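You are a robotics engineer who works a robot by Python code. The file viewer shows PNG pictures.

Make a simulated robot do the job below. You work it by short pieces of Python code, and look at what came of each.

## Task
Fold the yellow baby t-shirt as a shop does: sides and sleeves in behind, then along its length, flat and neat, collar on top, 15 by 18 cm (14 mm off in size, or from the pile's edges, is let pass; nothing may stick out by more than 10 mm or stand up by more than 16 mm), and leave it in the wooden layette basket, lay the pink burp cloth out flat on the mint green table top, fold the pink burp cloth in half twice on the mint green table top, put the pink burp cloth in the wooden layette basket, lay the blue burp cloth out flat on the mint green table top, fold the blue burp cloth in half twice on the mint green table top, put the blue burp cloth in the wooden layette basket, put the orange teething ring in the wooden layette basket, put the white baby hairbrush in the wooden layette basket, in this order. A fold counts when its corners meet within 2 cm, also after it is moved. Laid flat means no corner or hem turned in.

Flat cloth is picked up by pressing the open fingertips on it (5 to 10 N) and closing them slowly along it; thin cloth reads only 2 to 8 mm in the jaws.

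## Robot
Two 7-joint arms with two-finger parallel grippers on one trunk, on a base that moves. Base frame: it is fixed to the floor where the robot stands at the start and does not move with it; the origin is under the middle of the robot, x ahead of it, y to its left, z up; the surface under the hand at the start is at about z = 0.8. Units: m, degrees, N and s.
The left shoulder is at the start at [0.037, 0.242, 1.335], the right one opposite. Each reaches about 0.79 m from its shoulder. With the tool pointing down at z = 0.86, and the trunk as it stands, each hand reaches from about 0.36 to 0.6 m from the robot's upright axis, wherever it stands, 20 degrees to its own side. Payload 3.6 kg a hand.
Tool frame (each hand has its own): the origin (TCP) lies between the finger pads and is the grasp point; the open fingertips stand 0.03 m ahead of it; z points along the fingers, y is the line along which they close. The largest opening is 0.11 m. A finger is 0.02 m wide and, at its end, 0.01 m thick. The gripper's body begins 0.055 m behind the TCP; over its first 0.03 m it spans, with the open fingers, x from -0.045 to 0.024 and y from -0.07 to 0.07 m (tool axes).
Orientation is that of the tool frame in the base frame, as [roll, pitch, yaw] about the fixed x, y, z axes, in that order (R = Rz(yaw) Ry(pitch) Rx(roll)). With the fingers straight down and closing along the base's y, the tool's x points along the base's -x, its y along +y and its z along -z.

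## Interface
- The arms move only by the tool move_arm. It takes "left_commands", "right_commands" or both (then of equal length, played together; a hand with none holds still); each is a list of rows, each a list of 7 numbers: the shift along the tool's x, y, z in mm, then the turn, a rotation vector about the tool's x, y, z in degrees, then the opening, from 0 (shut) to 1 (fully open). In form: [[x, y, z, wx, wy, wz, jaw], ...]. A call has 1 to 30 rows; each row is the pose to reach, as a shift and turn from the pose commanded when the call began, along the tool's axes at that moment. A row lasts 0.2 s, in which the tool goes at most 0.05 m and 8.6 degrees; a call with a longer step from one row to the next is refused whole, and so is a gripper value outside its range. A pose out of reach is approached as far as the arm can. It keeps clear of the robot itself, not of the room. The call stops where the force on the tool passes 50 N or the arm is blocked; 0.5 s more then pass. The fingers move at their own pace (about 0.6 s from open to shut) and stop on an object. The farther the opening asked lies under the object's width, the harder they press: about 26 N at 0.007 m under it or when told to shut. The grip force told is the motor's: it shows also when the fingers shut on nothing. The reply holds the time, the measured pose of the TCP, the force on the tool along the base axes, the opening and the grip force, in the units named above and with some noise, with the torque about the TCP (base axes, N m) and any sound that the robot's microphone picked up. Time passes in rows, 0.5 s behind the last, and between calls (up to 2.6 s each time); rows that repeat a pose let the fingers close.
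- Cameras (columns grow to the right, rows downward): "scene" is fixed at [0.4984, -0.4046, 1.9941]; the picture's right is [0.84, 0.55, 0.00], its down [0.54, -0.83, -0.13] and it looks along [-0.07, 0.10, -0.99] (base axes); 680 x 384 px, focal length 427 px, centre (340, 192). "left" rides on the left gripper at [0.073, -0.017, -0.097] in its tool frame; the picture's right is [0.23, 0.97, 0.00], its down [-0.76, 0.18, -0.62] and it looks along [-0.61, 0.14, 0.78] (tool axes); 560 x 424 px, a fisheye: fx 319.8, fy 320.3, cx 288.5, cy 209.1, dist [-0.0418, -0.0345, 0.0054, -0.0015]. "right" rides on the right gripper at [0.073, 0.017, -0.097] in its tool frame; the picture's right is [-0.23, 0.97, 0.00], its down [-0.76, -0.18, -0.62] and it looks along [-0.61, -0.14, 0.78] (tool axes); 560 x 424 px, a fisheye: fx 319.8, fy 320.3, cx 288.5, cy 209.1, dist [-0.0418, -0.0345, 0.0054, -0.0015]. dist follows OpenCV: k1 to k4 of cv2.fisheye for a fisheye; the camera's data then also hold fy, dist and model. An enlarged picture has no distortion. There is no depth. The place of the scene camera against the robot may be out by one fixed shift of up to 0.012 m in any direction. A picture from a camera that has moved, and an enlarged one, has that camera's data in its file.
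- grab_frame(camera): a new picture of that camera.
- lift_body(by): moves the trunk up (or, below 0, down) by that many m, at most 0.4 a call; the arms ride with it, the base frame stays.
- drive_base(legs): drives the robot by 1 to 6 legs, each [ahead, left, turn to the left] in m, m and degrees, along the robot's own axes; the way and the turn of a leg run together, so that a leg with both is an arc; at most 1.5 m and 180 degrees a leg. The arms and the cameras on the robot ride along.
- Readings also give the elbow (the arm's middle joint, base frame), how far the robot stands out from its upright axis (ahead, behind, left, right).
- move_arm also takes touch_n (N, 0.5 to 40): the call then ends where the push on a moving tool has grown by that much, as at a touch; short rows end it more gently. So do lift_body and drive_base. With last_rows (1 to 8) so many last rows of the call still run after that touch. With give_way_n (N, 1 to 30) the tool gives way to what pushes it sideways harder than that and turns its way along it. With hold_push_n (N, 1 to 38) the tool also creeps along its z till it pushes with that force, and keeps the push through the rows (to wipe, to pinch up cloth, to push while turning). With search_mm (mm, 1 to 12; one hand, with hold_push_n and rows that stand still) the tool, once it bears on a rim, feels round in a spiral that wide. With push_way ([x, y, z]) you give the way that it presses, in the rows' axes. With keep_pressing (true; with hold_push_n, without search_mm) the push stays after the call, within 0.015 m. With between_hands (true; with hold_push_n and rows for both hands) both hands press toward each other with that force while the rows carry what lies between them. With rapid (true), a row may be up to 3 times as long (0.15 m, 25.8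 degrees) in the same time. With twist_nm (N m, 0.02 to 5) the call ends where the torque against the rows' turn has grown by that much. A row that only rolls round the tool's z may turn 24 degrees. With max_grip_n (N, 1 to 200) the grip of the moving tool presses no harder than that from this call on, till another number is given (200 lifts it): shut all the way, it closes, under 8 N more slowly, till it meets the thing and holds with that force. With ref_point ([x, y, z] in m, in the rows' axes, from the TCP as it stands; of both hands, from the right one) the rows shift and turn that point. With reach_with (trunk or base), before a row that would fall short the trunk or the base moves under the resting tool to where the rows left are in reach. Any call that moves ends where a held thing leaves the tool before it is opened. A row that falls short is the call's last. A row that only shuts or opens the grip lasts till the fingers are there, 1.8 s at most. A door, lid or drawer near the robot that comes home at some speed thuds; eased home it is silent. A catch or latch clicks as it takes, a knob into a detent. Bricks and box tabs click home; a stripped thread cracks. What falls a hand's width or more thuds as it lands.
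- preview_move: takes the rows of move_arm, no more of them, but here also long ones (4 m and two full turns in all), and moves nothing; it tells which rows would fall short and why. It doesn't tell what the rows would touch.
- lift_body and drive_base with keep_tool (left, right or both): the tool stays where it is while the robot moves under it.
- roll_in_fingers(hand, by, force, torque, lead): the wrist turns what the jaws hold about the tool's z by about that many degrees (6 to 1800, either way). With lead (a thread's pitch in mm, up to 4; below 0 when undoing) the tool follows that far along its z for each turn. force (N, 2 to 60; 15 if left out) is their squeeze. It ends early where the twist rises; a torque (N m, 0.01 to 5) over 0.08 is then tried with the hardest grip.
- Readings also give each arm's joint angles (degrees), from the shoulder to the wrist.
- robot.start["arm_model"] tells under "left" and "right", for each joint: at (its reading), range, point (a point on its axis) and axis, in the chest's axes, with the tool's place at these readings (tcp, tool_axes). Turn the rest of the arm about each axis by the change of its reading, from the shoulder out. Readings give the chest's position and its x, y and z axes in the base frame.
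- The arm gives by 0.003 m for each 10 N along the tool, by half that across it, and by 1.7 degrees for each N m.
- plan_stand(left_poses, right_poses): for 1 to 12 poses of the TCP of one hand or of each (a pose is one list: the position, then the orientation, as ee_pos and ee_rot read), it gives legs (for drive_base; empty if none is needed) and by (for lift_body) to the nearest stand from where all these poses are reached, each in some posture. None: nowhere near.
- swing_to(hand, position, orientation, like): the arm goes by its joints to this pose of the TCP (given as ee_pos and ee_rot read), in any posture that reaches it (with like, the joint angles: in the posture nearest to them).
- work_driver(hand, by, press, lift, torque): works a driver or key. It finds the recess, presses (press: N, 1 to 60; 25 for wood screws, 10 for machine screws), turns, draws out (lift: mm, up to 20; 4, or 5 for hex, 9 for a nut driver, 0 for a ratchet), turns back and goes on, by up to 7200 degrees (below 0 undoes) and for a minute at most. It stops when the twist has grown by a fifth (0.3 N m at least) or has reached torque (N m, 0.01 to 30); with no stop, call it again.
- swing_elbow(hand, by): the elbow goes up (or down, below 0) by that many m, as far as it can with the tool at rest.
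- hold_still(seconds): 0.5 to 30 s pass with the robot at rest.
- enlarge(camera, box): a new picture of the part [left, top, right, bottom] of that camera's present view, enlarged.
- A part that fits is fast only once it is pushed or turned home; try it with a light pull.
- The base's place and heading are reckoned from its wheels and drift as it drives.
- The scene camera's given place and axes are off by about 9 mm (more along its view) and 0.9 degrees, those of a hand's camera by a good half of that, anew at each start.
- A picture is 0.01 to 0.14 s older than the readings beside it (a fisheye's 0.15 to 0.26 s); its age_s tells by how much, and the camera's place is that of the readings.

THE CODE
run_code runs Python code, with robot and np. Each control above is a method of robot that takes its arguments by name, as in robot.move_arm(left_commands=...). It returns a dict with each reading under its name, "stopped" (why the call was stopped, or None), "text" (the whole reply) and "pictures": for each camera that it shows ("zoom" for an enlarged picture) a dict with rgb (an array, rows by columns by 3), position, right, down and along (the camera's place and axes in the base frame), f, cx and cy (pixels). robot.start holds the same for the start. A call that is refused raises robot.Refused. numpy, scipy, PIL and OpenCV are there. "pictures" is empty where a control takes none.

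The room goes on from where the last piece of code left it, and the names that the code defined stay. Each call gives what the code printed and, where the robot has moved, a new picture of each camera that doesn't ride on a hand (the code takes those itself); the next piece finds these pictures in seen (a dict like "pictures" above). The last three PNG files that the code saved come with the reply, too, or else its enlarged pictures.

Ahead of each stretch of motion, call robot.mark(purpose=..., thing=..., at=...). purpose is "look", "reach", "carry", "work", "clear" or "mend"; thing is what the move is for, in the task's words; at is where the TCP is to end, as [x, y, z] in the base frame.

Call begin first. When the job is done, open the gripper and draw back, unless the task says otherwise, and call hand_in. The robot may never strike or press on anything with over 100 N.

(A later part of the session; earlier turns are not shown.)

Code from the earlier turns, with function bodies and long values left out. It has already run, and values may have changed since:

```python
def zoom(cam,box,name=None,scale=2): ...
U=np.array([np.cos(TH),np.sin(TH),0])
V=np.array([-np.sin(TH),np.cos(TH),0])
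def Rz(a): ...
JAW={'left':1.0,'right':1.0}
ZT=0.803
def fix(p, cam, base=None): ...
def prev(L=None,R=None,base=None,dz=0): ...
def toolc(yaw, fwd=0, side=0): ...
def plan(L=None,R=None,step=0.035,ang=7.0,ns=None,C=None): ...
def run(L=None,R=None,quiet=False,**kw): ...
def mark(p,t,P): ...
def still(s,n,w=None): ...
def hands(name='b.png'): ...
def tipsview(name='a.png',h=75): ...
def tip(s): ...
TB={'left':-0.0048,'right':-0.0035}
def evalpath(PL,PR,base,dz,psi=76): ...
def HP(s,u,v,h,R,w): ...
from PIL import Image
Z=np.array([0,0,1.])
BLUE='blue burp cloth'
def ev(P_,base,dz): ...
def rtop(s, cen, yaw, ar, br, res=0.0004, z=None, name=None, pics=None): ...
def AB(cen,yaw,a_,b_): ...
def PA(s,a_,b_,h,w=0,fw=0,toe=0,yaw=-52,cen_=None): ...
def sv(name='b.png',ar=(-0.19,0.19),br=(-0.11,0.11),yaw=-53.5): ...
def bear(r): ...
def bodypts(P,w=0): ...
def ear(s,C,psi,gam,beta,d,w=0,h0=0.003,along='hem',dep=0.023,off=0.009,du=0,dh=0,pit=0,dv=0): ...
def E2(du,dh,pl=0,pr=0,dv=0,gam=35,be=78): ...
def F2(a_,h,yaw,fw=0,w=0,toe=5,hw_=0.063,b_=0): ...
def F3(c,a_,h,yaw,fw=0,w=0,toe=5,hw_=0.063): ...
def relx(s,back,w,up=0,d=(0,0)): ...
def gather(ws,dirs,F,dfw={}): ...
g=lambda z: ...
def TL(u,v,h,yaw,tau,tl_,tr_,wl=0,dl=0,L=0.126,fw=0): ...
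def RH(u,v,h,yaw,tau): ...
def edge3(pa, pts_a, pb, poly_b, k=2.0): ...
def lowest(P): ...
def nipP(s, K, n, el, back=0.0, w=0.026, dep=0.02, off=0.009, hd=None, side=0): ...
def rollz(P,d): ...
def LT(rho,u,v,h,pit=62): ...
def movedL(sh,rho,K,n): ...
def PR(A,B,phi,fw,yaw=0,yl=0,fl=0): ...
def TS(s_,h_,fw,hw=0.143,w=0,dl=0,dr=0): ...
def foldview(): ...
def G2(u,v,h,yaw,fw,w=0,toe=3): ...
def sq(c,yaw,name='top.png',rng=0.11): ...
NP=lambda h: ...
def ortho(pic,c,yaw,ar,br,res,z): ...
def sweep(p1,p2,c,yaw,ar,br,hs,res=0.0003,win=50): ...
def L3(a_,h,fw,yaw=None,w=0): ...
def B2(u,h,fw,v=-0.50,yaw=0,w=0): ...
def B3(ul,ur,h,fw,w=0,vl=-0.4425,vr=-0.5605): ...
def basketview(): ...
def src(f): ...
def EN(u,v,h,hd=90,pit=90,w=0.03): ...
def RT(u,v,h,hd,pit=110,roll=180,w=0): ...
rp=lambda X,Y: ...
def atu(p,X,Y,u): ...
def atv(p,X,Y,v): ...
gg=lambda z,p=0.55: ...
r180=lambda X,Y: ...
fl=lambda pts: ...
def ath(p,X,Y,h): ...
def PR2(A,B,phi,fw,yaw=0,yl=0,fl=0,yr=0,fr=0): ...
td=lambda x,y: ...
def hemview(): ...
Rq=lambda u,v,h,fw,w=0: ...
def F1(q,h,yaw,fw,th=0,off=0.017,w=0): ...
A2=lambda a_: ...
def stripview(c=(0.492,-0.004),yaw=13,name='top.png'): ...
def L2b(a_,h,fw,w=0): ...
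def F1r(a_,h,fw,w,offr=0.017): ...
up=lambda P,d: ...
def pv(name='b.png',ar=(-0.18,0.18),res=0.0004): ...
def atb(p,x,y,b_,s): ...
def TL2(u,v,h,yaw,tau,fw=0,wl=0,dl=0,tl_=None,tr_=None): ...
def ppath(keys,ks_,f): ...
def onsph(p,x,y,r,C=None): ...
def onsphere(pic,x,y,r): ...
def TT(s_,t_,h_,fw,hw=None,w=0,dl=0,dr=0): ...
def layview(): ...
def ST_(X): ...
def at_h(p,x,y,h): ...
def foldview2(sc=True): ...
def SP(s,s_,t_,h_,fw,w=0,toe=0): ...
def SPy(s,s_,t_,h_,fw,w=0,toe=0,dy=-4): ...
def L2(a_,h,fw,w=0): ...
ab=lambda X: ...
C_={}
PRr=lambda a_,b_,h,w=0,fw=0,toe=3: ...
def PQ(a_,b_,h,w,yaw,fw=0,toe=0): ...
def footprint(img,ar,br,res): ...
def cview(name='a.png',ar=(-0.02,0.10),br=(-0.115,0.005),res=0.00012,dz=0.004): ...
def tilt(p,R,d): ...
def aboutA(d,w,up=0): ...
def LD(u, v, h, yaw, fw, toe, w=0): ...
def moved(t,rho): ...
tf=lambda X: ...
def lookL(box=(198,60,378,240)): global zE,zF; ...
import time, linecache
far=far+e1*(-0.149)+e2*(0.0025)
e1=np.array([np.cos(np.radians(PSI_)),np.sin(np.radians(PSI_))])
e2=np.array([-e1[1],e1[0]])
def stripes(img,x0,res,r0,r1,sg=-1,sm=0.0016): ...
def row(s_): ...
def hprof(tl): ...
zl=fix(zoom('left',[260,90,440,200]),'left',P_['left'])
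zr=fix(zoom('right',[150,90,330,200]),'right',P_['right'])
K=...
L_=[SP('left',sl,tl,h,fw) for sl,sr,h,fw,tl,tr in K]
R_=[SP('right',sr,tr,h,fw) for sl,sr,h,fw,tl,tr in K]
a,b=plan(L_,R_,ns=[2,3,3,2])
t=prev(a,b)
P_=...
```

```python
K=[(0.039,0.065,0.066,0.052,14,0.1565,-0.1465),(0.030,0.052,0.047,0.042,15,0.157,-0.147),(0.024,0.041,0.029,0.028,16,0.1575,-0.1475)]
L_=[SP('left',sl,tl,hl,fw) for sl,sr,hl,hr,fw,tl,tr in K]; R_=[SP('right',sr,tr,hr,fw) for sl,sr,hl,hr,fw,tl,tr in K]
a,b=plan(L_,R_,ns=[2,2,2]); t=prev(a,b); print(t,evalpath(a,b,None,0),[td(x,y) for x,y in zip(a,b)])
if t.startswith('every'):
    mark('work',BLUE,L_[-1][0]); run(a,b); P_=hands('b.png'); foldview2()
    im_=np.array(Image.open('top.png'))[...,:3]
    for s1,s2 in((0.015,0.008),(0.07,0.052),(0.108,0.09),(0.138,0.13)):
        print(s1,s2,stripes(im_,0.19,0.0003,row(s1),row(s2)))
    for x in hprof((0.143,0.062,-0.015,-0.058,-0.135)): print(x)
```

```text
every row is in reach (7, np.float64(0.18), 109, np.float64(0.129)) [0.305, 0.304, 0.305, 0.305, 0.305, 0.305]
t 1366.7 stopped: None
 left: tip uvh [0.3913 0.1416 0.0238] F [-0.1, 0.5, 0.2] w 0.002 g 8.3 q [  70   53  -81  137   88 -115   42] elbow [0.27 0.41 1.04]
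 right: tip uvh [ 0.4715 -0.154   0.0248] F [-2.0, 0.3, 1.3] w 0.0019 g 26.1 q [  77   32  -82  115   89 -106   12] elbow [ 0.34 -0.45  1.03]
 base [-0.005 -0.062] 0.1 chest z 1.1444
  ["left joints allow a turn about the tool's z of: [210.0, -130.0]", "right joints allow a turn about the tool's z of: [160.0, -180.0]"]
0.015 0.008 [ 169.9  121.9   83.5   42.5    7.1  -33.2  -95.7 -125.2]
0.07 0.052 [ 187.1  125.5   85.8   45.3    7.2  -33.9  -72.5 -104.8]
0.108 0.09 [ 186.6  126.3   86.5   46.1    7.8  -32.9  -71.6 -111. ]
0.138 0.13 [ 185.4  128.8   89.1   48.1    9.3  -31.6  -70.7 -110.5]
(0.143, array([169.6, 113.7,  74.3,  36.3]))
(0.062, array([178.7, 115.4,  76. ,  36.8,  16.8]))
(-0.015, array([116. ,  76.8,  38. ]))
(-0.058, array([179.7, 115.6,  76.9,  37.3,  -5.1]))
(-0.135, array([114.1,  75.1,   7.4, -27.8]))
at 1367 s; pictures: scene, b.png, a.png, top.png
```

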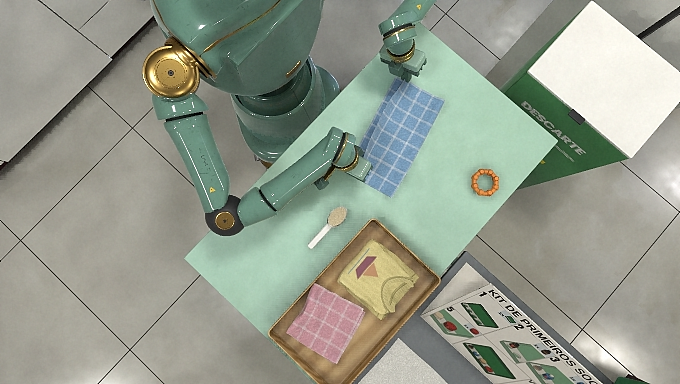

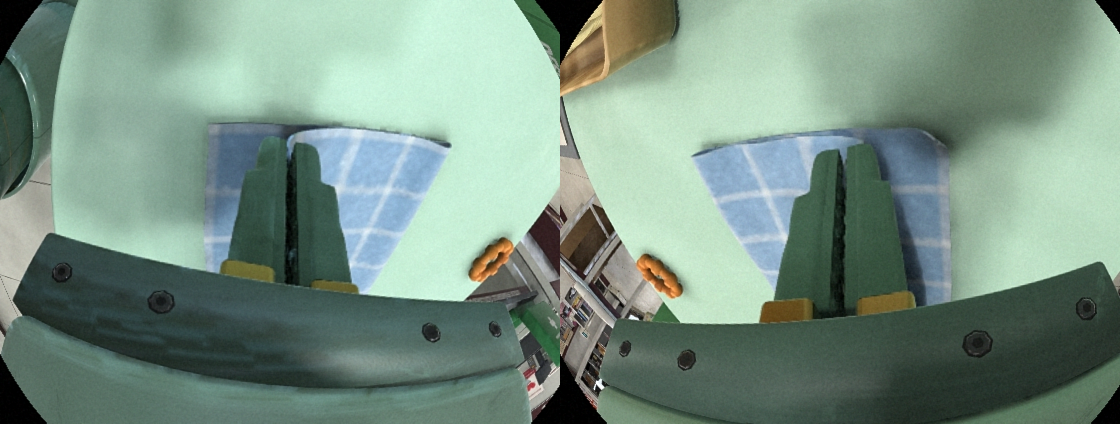

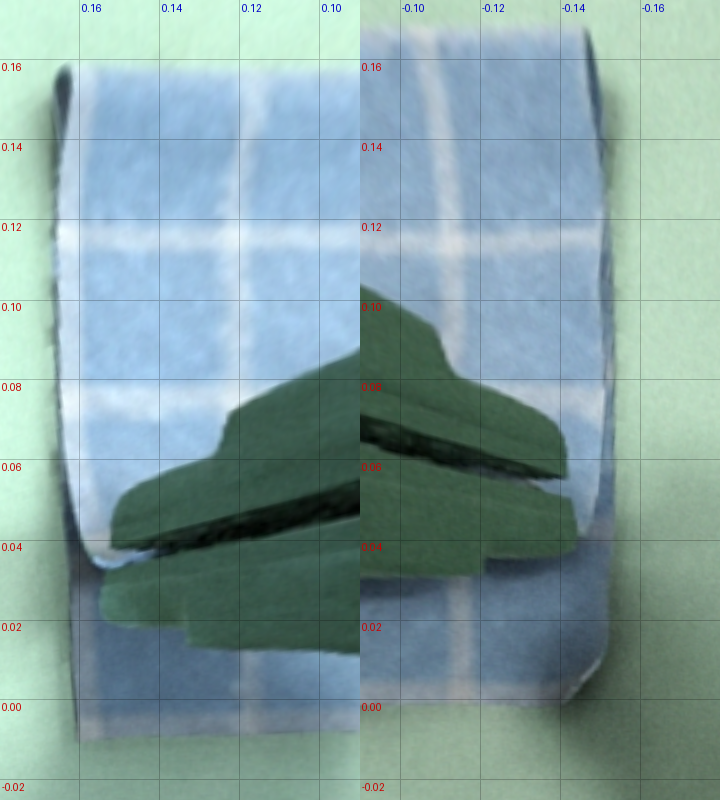

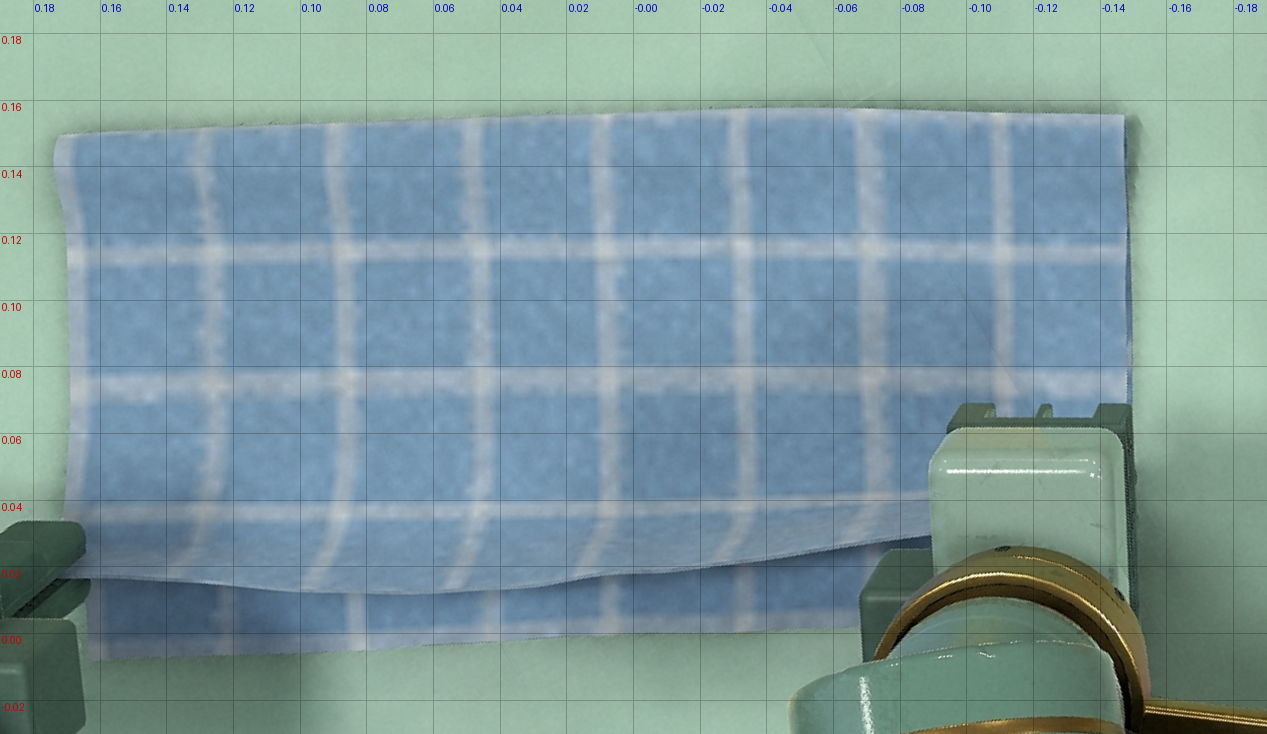

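```python
a,b=plan([SP('left',0.0205,0.1578,0.012,15)],[SP('right',0.0275,-0.148,0.0125,15)],ns=[3])
def relp(P,back,w,up=0,d=(0,0)):
    p,R=P[:2]; return (p-R[:,2]*back+Z*up+d[0]*U+d[1]*V,R,w/0.11)
for rows in(a,b):
    P=rows[-1]; rows+= [relp(P,0.003,0.016,d=-e1*0.004),relp(P,0.015,0.02,0.003,d=-e1*0.008),relp(P,0.032,0.022,0.008,d=-e1*0.010)]
t=prev(a,b); print(t,evalpath(a,b,None,0))
if t.startswith('every'):
    mark('work',BLUE,a[2][0]); run(a[:3],b[:3],quiet=True); print(ST_(tip('left')),ST_(tip('right')))
    mark('clear',BLUE,a[-1][0]); run(a[3:],b[3:]); P_=hands('b.png'); foldview2()
```

```text
every row is in reach (2, np.float64(0.182), 115, np.float64(0.109))
[0.02   0.1573 0.0068] [ 0.0281 -0.1468  0.0089]
t 1369.2 stopped: None
 left: tip uvh [0.3702 0.1379 0.0462] F [0.2, 0.3, 0.1] w 0.023 g 0.1 q [  74   53  -82  142   96 -120   49] elbow [0.27 0.41 1.05]
 right: tip uvh [ 0.4409 -0.1607  0.0477] F [-2.1, -0.1, 1.0] w 0.0229 g 0.1 q [  80   35  -83  123   94 -110   19] elbow [ 0.34 -0.46  1.05]
 base [-0.005 -0.062] 0.1 chest z 1.1444
  ["left joints allow a turn about the tool's z of: [220.0, -120.0]", "right joints allow a turn about the tool's z of: [150.0, -190.0]"]
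at 1369 s; pictures: scene, b.png, a.png, top.png
```

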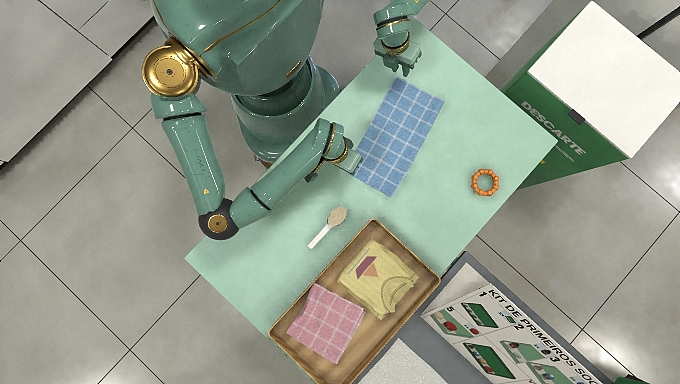

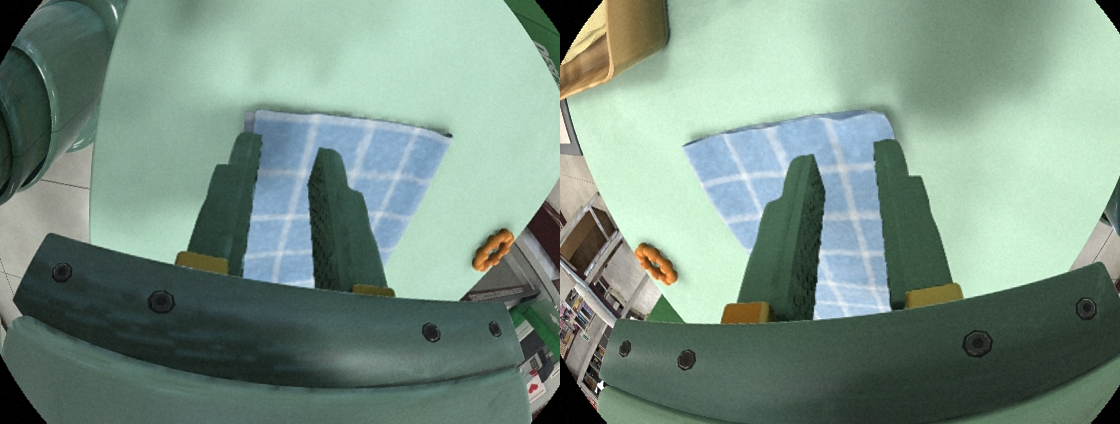

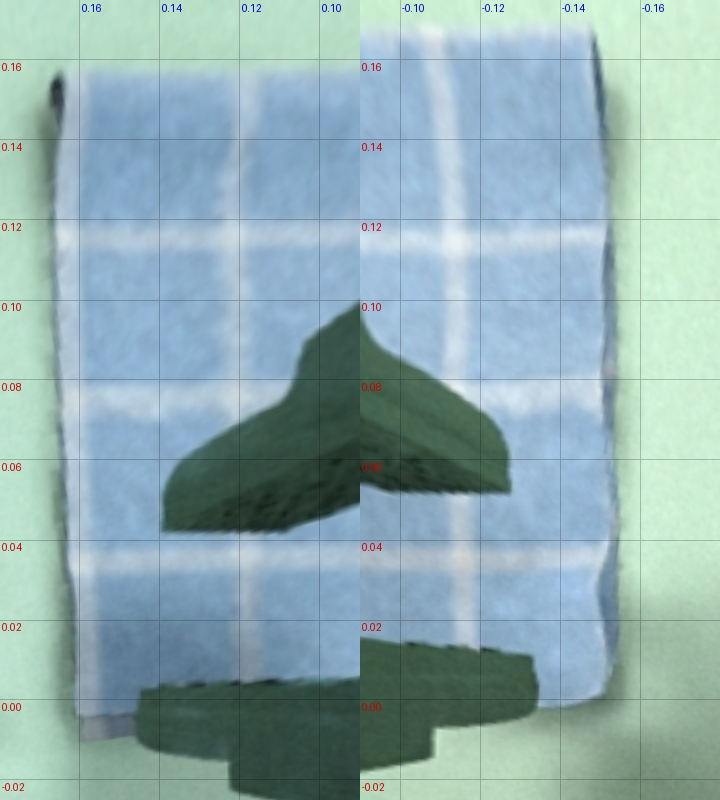

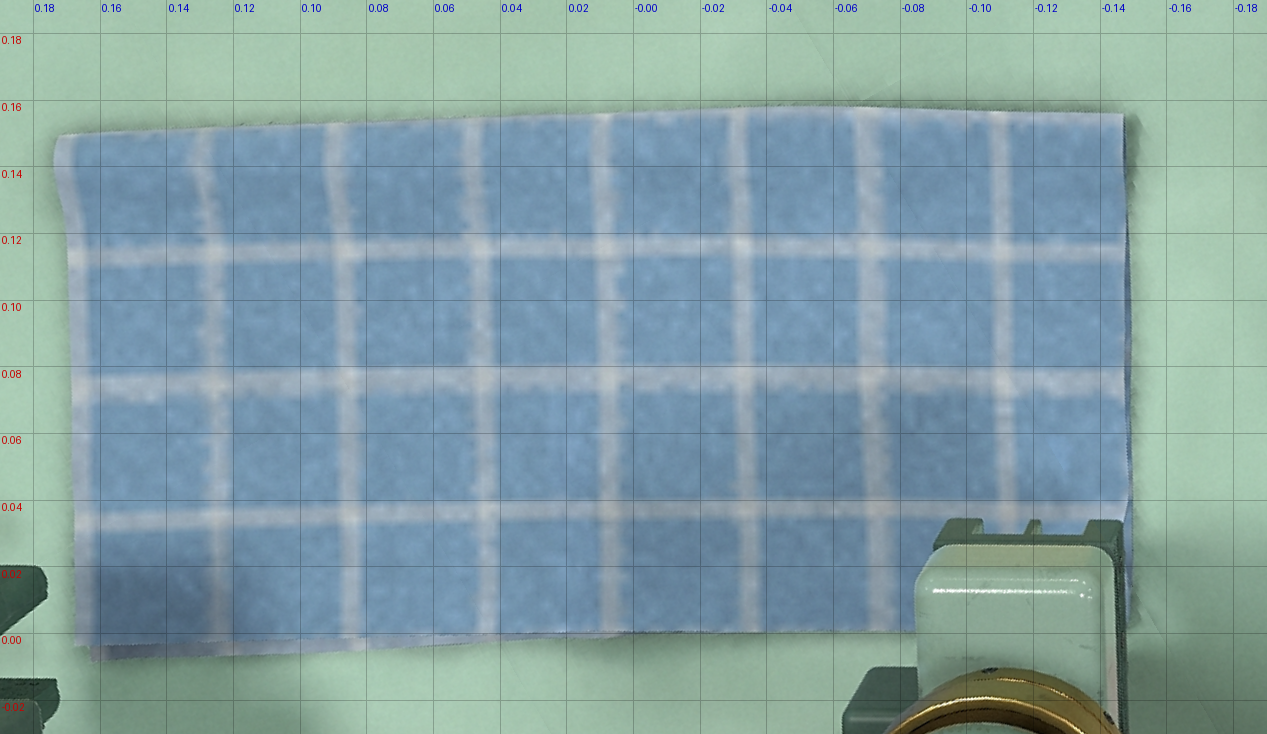

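```python
zr=fix(zoom('right',[270,85,350,165]),'right',P_['right']); Image.fromarray(gg(zr,0.9)).resize((900,900),Image.LANCZOS).save('a.png')
im_=np.array(Image.open('top.png'))[...,:3]
for s1,s2 in((0.026,0.006),(0.066,0.046),(0.106,0.086),(0.145,0.125)):
    print(s1,s2,stripes(im_,0.19,0.0003,row(s1),row(s2)))
for f in (PA,AB,gather,bear,pv,sv,tipsview,G2,still,sq,ev,evalpath): print(src(f))
```

```text
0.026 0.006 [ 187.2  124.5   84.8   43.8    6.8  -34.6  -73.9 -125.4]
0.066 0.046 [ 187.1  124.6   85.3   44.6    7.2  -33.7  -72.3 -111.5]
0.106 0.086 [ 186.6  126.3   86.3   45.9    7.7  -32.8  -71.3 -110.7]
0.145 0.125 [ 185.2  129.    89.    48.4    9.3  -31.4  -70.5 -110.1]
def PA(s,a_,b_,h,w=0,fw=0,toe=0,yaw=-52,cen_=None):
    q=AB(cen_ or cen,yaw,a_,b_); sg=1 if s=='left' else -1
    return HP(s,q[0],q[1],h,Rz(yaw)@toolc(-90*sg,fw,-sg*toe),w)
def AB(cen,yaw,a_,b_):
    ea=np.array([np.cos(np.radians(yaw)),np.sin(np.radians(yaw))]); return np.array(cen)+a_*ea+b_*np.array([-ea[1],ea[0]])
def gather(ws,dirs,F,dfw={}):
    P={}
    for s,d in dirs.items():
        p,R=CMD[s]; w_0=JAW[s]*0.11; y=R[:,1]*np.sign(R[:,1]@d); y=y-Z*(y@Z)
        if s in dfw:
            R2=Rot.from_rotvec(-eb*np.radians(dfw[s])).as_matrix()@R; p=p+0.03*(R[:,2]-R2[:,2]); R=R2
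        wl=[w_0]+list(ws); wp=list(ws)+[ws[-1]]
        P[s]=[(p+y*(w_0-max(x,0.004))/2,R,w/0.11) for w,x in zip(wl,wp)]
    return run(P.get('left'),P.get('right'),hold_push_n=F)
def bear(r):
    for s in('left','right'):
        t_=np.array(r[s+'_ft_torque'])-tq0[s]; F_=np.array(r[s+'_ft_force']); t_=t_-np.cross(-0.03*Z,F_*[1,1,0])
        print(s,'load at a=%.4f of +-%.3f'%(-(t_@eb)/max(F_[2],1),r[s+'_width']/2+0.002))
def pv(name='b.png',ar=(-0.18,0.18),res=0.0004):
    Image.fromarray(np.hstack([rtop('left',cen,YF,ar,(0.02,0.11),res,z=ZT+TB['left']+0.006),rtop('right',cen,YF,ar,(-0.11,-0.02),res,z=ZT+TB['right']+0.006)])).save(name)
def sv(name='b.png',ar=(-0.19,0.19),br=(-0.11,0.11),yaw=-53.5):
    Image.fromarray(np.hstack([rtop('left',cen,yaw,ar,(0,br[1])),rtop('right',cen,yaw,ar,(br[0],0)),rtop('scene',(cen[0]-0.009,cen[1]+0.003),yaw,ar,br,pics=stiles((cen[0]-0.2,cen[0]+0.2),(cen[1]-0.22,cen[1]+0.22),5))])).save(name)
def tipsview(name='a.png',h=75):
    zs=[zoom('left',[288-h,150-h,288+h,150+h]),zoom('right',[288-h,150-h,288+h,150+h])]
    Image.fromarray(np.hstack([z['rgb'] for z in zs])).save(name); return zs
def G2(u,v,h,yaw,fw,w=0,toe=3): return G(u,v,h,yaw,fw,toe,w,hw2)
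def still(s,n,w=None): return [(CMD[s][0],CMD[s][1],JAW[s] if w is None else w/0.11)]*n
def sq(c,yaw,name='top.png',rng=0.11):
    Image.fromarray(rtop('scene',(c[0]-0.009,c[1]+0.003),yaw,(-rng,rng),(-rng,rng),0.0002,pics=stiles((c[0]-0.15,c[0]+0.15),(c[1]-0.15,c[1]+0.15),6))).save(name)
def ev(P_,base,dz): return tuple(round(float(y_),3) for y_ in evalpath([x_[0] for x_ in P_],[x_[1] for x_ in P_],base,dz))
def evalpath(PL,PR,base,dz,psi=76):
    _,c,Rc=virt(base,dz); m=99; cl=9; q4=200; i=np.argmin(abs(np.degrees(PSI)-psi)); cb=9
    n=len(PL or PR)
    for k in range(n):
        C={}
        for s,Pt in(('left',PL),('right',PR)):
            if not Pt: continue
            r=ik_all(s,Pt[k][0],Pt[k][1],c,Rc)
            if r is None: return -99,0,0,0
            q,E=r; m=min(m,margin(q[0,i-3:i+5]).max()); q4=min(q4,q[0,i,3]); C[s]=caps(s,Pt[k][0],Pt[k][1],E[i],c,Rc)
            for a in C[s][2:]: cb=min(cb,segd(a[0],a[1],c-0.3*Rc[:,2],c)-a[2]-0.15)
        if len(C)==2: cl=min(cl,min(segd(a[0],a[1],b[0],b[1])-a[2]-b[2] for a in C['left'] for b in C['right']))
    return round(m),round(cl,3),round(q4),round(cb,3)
at 1369 s; pictures: a.png
```

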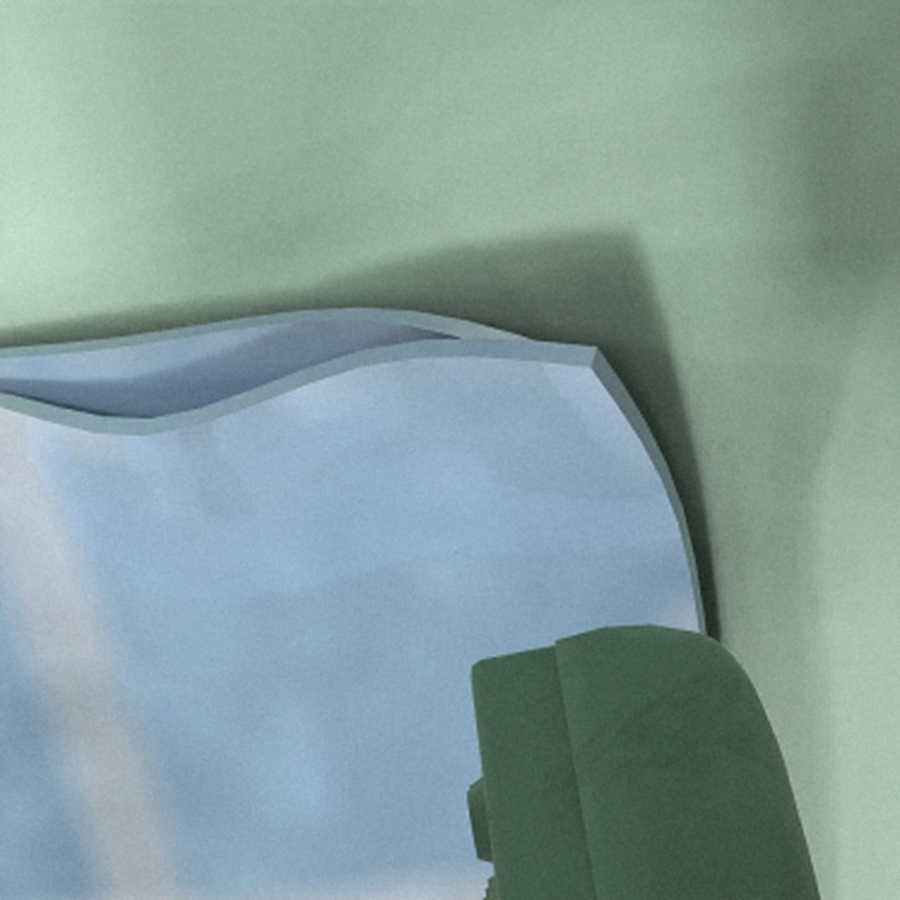

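```python
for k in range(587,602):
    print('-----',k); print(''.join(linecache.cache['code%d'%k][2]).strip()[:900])
import os,glob
print([(f,int(os.path.getmtime(f))%100000) for f in sorted(glob.glob('*.png'))])
```

```text
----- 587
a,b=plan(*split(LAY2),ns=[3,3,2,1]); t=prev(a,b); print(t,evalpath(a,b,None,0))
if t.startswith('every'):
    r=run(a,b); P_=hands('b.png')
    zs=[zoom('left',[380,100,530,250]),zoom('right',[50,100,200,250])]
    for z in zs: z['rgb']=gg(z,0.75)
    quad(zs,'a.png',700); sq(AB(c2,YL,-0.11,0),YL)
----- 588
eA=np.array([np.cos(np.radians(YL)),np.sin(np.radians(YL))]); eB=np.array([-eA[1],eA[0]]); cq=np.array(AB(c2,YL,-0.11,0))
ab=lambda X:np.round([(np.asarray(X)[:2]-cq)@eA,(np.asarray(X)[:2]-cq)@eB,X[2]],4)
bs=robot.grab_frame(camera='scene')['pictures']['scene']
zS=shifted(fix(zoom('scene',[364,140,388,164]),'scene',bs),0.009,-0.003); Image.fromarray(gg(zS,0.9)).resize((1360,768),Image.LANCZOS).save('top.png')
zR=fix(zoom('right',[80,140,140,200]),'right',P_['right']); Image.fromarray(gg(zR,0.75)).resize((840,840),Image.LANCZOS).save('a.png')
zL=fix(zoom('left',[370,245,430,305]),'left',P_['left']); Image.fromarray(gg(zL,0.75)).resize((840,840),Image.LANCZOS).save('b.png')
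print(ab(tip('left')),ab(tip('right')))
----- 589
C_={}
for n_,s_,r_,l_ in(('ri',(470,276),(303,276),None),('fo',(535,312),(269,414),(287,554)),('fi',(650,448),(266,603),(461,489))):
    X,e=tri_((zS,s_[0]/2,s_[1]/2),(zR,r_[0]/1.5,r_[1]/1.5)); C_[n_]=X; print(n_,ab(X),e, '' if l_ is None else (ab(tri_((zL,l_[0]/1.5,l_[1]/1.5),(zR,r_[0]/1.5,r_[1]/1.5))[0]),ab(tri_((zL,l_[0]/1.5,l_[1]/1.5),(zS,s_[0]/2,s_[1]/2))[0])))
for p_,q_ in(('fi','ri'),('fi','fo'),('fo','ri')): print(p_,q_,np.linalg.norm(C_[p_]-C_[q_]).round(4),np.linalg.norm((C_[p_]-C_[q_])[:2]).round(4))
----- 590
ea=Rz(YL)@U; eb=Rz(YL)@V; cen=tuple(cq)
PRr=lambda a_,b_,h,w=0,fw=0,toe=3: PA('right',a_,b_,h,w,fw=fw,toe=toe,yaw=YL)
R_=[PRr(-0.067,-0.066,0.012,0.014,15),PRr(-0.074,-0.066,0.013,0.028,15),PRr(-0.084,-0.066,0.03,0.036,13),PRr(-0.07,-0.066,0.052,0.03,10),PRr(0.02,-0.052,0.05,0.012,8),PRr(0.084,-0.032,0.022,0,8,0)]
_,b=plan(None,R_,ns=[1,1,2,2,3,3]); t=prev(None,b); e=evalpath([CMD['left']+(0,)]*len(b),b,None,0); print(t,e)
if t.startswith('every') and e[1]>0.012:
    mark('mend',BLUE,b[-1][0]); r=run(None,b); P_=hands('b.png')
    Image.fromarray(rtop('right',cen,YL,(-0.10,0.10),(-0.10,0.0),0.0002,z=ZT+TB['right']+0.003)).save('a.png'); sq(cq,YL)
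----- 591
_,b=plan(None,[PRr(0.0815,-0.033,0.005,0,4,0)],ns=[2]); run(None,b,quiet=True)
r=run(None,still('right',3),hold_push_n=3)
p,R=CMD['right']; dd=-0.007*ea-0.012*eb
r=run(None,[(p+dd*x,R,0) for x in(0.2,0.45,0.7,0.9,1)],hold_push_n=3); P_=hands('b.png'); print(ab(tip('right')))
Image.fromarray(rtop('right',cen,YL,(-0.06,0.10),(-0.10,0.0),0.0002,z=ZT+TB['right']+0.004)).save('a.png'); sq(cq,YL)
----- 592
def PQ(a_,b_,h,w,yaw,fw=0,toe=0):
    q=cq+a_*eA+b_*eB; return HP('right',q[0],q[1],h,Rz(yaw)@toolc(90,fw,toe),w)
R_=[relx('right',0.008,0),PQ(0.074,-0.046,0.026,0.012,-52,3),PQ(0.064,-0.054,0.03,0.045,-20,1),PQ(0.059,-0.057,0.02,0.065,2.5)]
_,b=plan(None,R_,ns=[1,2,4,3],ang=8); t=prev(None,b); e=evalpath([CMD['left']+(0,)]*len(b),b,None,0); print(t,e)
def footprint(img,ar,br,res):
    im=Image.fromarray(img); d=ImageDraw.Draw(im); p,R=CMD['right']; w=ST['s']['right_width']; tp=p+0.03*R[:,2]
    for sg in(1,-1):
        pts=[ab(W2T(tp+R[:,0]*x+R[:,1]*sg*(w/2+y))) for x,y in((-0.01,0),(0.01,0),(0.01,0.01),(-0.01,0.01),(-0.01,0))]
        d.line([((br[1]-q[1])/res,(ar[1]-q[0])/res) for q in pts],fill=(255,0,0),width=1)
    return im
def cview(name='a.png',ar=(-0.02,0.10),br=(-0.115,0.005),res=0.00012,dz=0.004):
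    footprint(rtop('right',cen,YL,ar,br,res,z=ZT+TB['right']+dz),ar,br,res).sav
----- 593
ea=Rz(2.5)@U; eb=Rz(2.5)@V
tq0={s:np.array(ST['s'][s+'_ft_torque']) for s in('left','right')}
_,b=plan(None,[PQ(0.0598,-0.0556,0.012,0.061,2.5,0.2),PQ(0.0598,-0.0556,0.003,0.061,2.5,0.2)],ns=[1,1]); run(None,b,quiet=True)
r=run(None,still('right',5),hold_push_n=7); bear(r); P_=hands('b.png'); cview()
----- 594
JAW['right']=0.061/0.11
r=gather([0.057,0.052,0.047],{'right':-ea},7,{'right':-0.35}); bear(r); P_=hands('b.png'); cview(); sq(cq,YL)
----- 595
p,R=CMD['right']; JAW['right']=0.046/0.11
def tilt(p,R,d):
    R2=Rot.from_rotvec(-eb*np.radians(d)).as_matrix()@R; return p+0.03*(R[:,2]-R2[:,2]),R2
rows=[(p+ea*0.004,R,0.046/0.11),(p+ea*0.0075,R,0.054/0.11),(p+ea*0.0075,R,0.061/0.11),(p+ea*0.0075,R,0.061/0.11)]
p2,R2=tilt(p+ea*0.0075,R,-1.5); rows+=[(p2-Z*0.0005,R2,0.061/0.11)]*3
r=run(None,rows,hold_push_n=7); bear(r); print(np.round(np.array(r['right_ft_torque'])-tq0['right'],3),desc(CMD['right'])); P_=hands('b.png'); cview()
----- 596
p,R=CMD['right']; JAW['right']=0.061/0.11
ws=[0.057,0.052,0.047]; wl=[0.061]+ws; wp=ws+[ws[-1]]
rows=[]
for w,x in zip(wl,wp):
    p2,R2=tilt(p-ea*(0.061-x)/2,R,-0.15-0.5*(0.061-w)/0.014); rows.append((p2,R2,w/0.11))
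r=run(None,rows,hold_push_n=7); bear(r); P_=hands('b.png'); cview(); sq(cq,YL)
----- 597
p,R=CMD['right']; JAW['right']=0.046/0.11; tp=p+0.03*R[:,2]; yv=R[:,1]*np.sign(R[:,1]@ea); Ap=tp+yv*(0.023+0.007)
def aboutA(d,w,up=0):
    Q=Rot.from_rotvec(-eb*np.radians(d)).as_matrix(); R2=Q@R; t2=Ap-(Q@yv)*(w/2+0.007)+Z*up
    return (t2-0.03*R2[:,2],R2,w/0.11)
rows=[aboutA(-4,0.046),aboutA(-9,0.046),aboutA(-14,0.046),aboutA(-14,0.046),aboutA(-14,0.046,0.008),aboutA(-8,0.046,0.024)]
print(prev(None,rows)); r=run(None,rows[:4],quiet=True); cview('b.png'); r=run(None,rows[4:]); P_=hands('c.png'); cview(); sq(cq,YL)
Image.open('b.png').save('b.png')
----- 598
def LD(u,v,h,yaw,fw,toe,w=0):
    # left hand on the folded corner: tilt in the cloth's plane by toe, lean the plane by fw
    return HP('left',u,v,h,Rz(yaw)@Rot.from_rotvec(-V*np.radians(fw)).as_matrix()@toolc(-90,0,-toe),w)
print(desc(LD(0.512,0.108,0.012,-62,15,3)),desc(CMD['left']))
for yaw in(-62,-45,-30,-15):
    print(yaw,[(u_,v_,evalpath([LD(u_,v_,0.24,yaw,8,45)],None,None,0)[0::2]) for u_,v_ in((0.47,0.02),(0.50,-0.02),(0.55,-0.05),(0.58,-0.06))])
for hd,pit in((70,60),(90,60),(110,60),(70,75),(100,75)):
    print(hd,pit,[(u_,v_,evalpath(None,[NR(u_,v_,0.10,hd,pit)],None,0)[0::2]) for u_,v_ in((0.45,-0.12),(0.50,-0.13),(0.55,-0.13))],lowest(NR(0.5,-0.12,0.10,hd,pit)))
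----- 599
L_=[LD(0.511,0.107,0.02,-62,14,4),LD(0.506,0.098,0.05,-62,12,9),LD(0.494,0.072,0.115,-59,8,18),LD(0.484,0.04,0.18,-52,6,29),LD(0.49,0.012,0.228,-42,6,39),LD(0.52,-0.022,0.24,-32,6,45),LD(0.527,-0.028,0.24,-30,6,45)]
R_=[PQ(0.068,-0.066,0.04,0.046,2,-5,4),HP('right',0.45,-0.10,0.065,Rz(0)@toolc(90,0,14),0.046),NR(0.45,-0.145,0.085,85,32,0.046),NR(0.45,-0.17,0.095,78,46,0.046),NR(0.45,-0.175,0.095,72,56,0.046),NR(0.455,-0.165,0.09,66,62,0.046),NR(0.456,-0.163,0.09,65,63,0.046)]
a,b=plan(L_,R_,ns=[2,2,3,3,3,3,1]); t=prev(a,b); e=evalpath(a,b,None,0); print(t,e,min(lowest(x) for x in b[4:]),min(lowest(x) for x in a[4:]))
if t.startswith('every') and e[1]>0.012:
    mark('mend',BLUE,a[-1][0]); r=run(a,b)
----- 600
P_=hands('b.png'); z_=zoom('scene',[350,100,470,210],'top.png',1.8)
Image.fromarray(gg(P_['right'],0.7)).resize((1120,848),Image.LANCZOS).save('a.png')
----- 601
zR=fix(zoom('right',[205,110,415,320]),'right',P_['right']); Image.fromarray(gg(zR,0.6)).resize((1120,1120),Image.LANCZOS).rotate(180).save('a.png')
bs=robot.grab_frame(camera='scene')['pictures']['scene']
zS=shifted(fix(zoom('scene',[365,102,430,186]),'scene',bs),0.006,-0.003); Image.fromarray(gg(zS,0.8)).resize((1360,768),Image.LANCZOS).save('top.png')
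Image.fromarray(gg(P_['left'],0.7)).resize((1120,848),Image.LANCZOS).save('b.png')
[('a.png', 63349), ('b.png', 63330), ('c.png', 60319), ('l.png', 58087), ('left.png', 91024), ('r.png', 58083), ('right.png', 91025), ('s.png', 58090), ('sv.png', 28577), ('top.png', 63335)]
at 1369 s; pictures: none, as the robot has not moved
```

```python
eA_=np.array([np.cos(np.radians(-62)),np.sin(np.radians(-62))]); eB_=np.array([-eA_[1],eA_[0]]); cq_=np.array(AB((0.535,-0.075),-62,-0.11,0))
for k,X in C_.items():
    try: print(k,np.round([(X[:2]-cq_)@eA_,(X[:2]-cq_)@eB_,X[2]],4))
    except Exception as ex: print(k,ex)
c_=far+e1*0.078+e2*0.006; cen=tuple(c_); YF=-76.8; print(cen)
for toe in(3,4):
    HV=[PA('left',0.0,0.060,0.03,0.06,toe=toe,yaw=YF),PA('right',0.0,-0.060,0.03,0.06,toe=toe,yaw=YF)]
    LO=[PA('left',0.0,0.065,0.004,0.06,toe=toe,yaw=YF),PA('right',0.0,-0.066,0.004,0.06,toe=toe,yaw=YF)]
    EN=[PA('left',0.028,0.065,0.004,0.0,toe=toe,yaw=YF),PA('right',0.028,-0.066,0.004,0.0,toe=toe,yaw=YF)]
    E2=[PA('left',-0.028,0.065,0.004,0.0,toe=toe,yaw=YF),PA('right',-0.028,-0.066,0.004,0.0,toe=toe,yaw=YF)]
    print(toe,ev([HV,LO,EN],None,0),ev([E2],None,0))
hw2=0.0655
for YL_,c2_ in((-62,(0.535,-0.075)),(-62,(0.45,0.06)),(-50,(0.44,0.05)),(-40,(0.43,0.04)),(-30,(0.42,0.02))):
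    f=lambda a_,h,fw:G2(*AB(c2_,YL_,a_,0),h,YL_,fw)
    K=((0.022,0.165,10),(0.018,0.147,16),(0.002,0.135,20),(-0.026,0.126,22),(-0.056,0.113,22),(-0.085,0.094,20),(-0.118,0.066,18),(-0.147,0.037,16),(-0.172,0.012,15))
    print(YL_,c2_,'minus',ev([f(*k) for k in K],None,0),'plus',ev([f(-x,h,-w) for x,h,w in K],None,0))
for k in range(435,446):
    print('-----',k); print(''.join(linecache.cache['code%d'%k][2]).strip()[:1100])
```

```text
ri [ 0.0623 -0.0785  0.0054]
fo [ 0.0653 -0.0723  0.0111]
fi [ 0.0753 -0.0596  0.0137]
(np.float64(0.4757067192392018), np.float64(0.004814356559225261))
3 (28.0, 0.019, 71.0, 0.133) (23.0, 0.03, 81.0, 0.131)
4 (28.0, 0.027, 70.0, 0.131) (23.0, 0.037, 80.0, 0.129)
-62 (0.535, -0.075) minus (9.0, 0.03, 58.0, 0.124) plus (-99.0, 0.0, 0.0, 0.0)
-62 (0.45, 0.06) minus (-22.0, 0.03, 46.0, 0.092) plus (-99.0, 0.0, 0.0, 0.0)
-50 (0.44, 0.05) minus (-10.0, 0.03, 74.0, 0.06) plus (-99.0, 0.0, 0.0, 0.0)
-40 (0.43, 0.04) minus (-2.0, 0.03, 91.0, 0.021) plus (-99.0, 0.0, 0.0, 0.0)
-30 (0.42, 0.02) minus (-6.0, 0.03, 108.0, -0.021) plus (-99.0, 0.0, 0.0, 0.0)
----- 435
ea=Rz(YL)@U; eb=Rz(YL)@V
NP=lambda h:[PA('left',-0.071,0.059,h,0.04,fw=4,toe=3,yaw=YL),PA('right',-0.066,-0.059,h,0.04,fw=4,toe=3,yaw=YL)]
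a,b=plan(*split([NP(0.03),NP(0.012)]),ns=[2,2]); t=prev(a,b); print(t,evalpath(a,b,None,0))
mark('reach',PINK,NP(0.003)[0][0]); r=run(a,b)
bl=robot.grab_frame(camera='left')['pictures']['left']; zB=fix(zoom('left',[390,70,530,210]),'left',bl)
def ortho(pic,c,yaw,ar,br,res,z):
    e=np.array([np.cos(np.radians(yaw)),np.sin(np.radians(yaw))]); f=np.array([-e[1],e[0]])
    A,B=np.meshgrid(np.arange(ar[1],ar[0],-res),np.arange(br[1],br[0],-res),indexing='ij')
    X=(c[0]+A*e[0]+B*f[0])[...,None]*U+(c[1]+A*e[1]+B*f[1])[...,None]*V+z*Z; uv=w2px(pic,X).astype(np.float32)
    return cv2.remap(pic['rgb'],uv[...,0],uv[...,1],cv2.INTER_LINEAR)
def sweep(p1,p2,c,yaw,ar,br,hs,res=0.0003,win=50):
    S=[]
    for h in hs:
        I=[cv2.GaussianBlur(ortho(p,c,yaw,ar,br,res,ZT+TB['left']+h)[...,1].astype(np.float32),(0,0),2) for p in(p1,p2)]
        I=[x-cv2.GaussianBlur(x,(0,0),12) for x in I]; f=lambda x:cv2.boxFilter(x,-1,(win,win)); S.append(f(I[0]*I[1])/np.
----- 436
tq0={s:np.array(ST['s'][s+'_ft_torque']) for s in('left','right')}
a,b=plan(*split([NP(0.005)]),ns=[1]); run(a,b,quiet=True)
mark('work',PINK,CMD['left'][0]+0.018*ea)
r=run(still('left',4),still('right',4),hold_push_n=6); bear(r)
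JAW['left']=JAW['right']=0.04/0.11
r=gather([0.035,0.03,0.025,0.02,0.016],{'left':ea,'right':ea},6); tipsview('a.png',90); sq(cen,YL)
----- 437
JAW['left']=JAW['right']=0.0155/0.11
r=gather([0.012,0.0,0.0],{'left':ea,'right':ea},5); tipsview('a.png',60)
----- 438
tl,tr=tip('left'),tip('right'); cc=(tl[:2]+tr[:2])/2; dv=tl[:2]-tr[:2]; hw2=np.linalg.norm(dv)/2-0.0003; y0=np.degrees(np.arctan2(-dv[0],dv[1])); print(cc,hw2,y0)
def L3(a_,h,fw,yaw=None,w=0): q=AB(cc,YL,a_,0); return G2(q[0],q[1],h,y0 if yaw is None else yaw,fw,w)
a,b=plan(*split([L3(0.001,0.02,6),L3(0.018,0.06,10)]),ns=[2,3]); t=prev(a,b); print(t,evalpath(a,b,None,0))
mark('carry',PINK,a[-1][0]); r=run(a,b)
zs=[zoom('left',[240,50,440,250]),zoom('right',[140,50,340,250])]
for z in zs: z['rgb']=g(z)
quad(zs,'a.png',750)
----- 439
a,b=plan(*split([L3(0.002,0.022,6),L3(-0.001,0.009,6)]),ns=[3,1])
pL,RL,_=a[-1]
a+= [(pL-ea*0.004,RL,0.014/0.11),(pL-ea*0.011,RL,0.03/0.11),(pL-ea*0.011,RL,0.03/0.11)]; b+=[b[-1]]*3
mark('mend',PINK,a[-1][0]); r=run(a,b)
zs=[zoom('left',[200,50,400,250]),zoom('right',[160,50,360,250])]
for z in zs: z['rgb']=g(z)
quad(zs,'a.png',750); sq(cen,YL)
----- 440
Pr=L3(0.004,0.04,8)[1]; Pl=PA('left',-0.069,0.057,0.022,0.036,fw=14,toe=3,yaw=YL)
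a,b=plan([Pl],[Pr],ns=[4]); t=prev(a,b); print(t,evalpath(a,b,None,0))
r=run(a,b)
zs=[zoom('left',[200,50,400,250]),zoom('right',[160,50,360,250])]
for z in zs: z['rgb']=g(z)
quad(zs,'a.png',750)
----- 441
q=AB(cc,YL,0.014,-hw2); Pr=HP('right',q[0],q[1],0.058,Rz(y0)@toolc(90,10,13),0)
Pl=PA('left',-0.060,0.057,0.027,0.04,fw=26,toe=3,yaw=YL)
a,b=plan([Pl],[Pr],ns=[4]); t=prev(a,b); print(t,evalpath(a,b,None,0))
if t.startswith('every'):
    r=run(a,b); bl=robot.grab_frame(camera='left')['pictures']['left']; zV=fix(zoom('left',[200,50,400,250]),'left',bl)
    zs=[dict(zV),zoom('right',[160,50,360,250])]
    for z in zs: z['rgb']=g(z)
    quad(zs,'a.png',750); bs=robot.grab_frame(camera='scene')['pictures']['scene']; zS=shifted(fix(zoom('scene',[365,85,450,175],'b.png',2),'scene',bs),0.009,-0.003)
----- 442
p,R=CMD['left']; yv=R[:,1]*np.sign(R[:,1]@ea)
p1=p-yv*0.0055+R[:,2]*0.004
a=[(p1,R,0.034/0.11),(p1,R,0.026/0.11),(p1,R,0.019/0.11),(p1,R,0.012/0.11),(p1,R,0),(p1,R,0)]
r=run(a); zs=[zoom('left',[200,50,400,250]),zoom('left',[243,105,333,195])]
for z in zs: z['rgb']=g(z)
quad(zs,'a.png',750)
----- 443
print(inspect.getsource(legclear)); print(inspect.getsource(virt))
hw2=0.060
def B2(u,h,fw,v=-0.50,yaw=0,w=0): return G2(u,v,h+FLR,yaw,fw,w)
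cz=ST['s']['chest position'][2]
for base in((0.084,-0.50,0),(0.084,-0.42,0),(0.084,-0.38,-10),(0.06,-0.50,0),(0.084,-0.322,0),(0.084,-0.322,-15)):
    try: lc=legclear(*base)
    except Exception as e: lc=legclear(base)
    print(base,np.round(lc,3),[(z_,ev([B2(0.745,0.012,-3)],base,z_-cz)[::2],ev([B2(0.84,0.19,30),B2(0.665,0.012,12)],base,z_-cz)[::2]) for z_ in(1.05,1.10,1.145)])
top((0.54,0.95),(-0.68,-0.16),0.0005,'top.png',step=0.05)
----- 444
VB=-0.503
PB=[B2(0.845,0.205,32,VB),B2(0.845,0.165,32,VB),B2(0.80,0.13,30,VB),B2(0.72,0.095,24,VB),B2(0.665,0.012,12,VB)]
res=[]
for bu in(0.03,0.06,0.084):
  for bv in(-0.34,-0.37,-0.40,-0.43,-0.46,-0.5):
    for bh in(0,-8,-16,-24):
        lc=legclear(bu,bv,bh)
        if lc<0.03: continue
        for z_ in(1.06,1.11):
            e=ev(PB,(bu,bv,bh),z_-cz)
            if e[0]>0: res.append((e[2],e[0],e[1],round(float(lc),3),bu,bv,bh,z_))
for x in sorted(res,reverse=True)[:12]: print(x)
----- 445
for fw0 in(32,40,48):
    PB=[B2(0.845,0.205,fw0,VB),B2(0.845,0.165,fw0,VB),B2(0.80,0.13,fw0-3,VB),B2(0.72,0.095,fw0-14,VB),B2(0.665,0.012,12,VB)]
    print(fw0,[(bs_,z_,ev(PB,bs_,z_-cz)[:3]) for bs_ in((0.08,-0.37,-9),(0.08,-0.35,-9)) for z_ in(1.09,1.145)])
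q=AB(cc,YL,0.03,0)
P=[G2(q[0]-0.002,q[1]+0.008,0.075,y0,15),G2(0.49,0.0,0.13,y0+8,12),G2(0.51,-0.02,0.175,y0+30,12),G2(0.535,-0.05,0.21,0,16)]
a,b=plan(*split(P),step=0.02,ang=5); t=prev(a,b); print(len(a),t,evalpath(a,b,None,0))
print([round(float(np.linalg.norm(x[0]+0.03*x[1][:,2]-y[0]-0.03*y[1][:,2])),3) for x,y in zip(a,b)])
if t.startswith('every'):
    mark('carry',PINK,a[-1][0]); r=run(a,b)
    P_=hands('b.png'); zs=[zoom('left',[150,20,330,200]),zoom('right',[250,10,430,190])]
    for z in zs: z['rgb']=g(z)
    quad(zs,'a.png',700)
at 1369 s; pictures: none, as the robot has not moved
```

```python
JAW['left']=JAW['right']=0.022/0.11
HV=[PA('left',0.0,0.062,0.028,0.06,toe=3.5,yaw=YF),PA('right',0.0,-0.062,0.028,0.06,toe=3.5,yaw=YF)]
WL=[HP('left',0.435,0.128,0.06,Rz(-12)@toolc(-90,8,-2),0.035),HP('left',0.515,0.072,0.05,Rz(-50)@toolc(-90,2,-4),0.05),HV[0]]
WR=[HP('right',0.425,-0.13,0.055,Rz(-12)@toolc(90,6,2),0.035),HP('right',0.41,-0.06,0.048,Rz(-50)@toolc(90,1,4),0.05),HV[1]]
a,b=plan(WL,WR,ns=[4,6,5]); t=prev(a,b); e=evalpath(a,b,None,0); print(t,e)
if t.startswith('every') and e[1]>0.012:
    mark('reach',BLUE,a[-1][0]); run(a,b); P_=hands('b.png'); sv('top.png',yaw=YF)
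    A_=rtop('left',cen,YF,(-0.18,0.18),(0.02,0.11),0.0003,z=ZT+TB['left']+0.004); B_2=rtop('right',cen,YF,(-0.18,0.18),(-0.11,-0.02),0.0003,z=ZT+TB['right']+0.004)
    Image.fromarray(np.hstack([A_,B_2])).save('a.png')
```

```text
every row is in reach (6, np.float64(0.027), 78, np.float64(0.129))
t 1373.0 stopped: None
 left: tip uvh [0.5356 0.0191 0.0237] F [0.1, 0.6, 0.3] w 0.061 g 0.0 q [  76   17  -68   78  110 -123  -68] elbow [0.36 0.24 1.02]
 right: tip uvh [ 0.4149 -0.0092  0.0244] F [-1.7, 0.1, 0.9] w 0.0582 g 0.0 q [  89    5  -95   97  106 -103  112] elbow [ 0.39 -0.3   1.07]
 base [-0.005 -0.062] 0.1 chest z 1.1453
  ["left joints allow a turn about the tool's z of: [110.0, -280.0]", "right joints allow a turn about the tool's z of: [60.0, -300.0]"]
at 1373 s; pictures: scene, b.png, top.png, a.png
```

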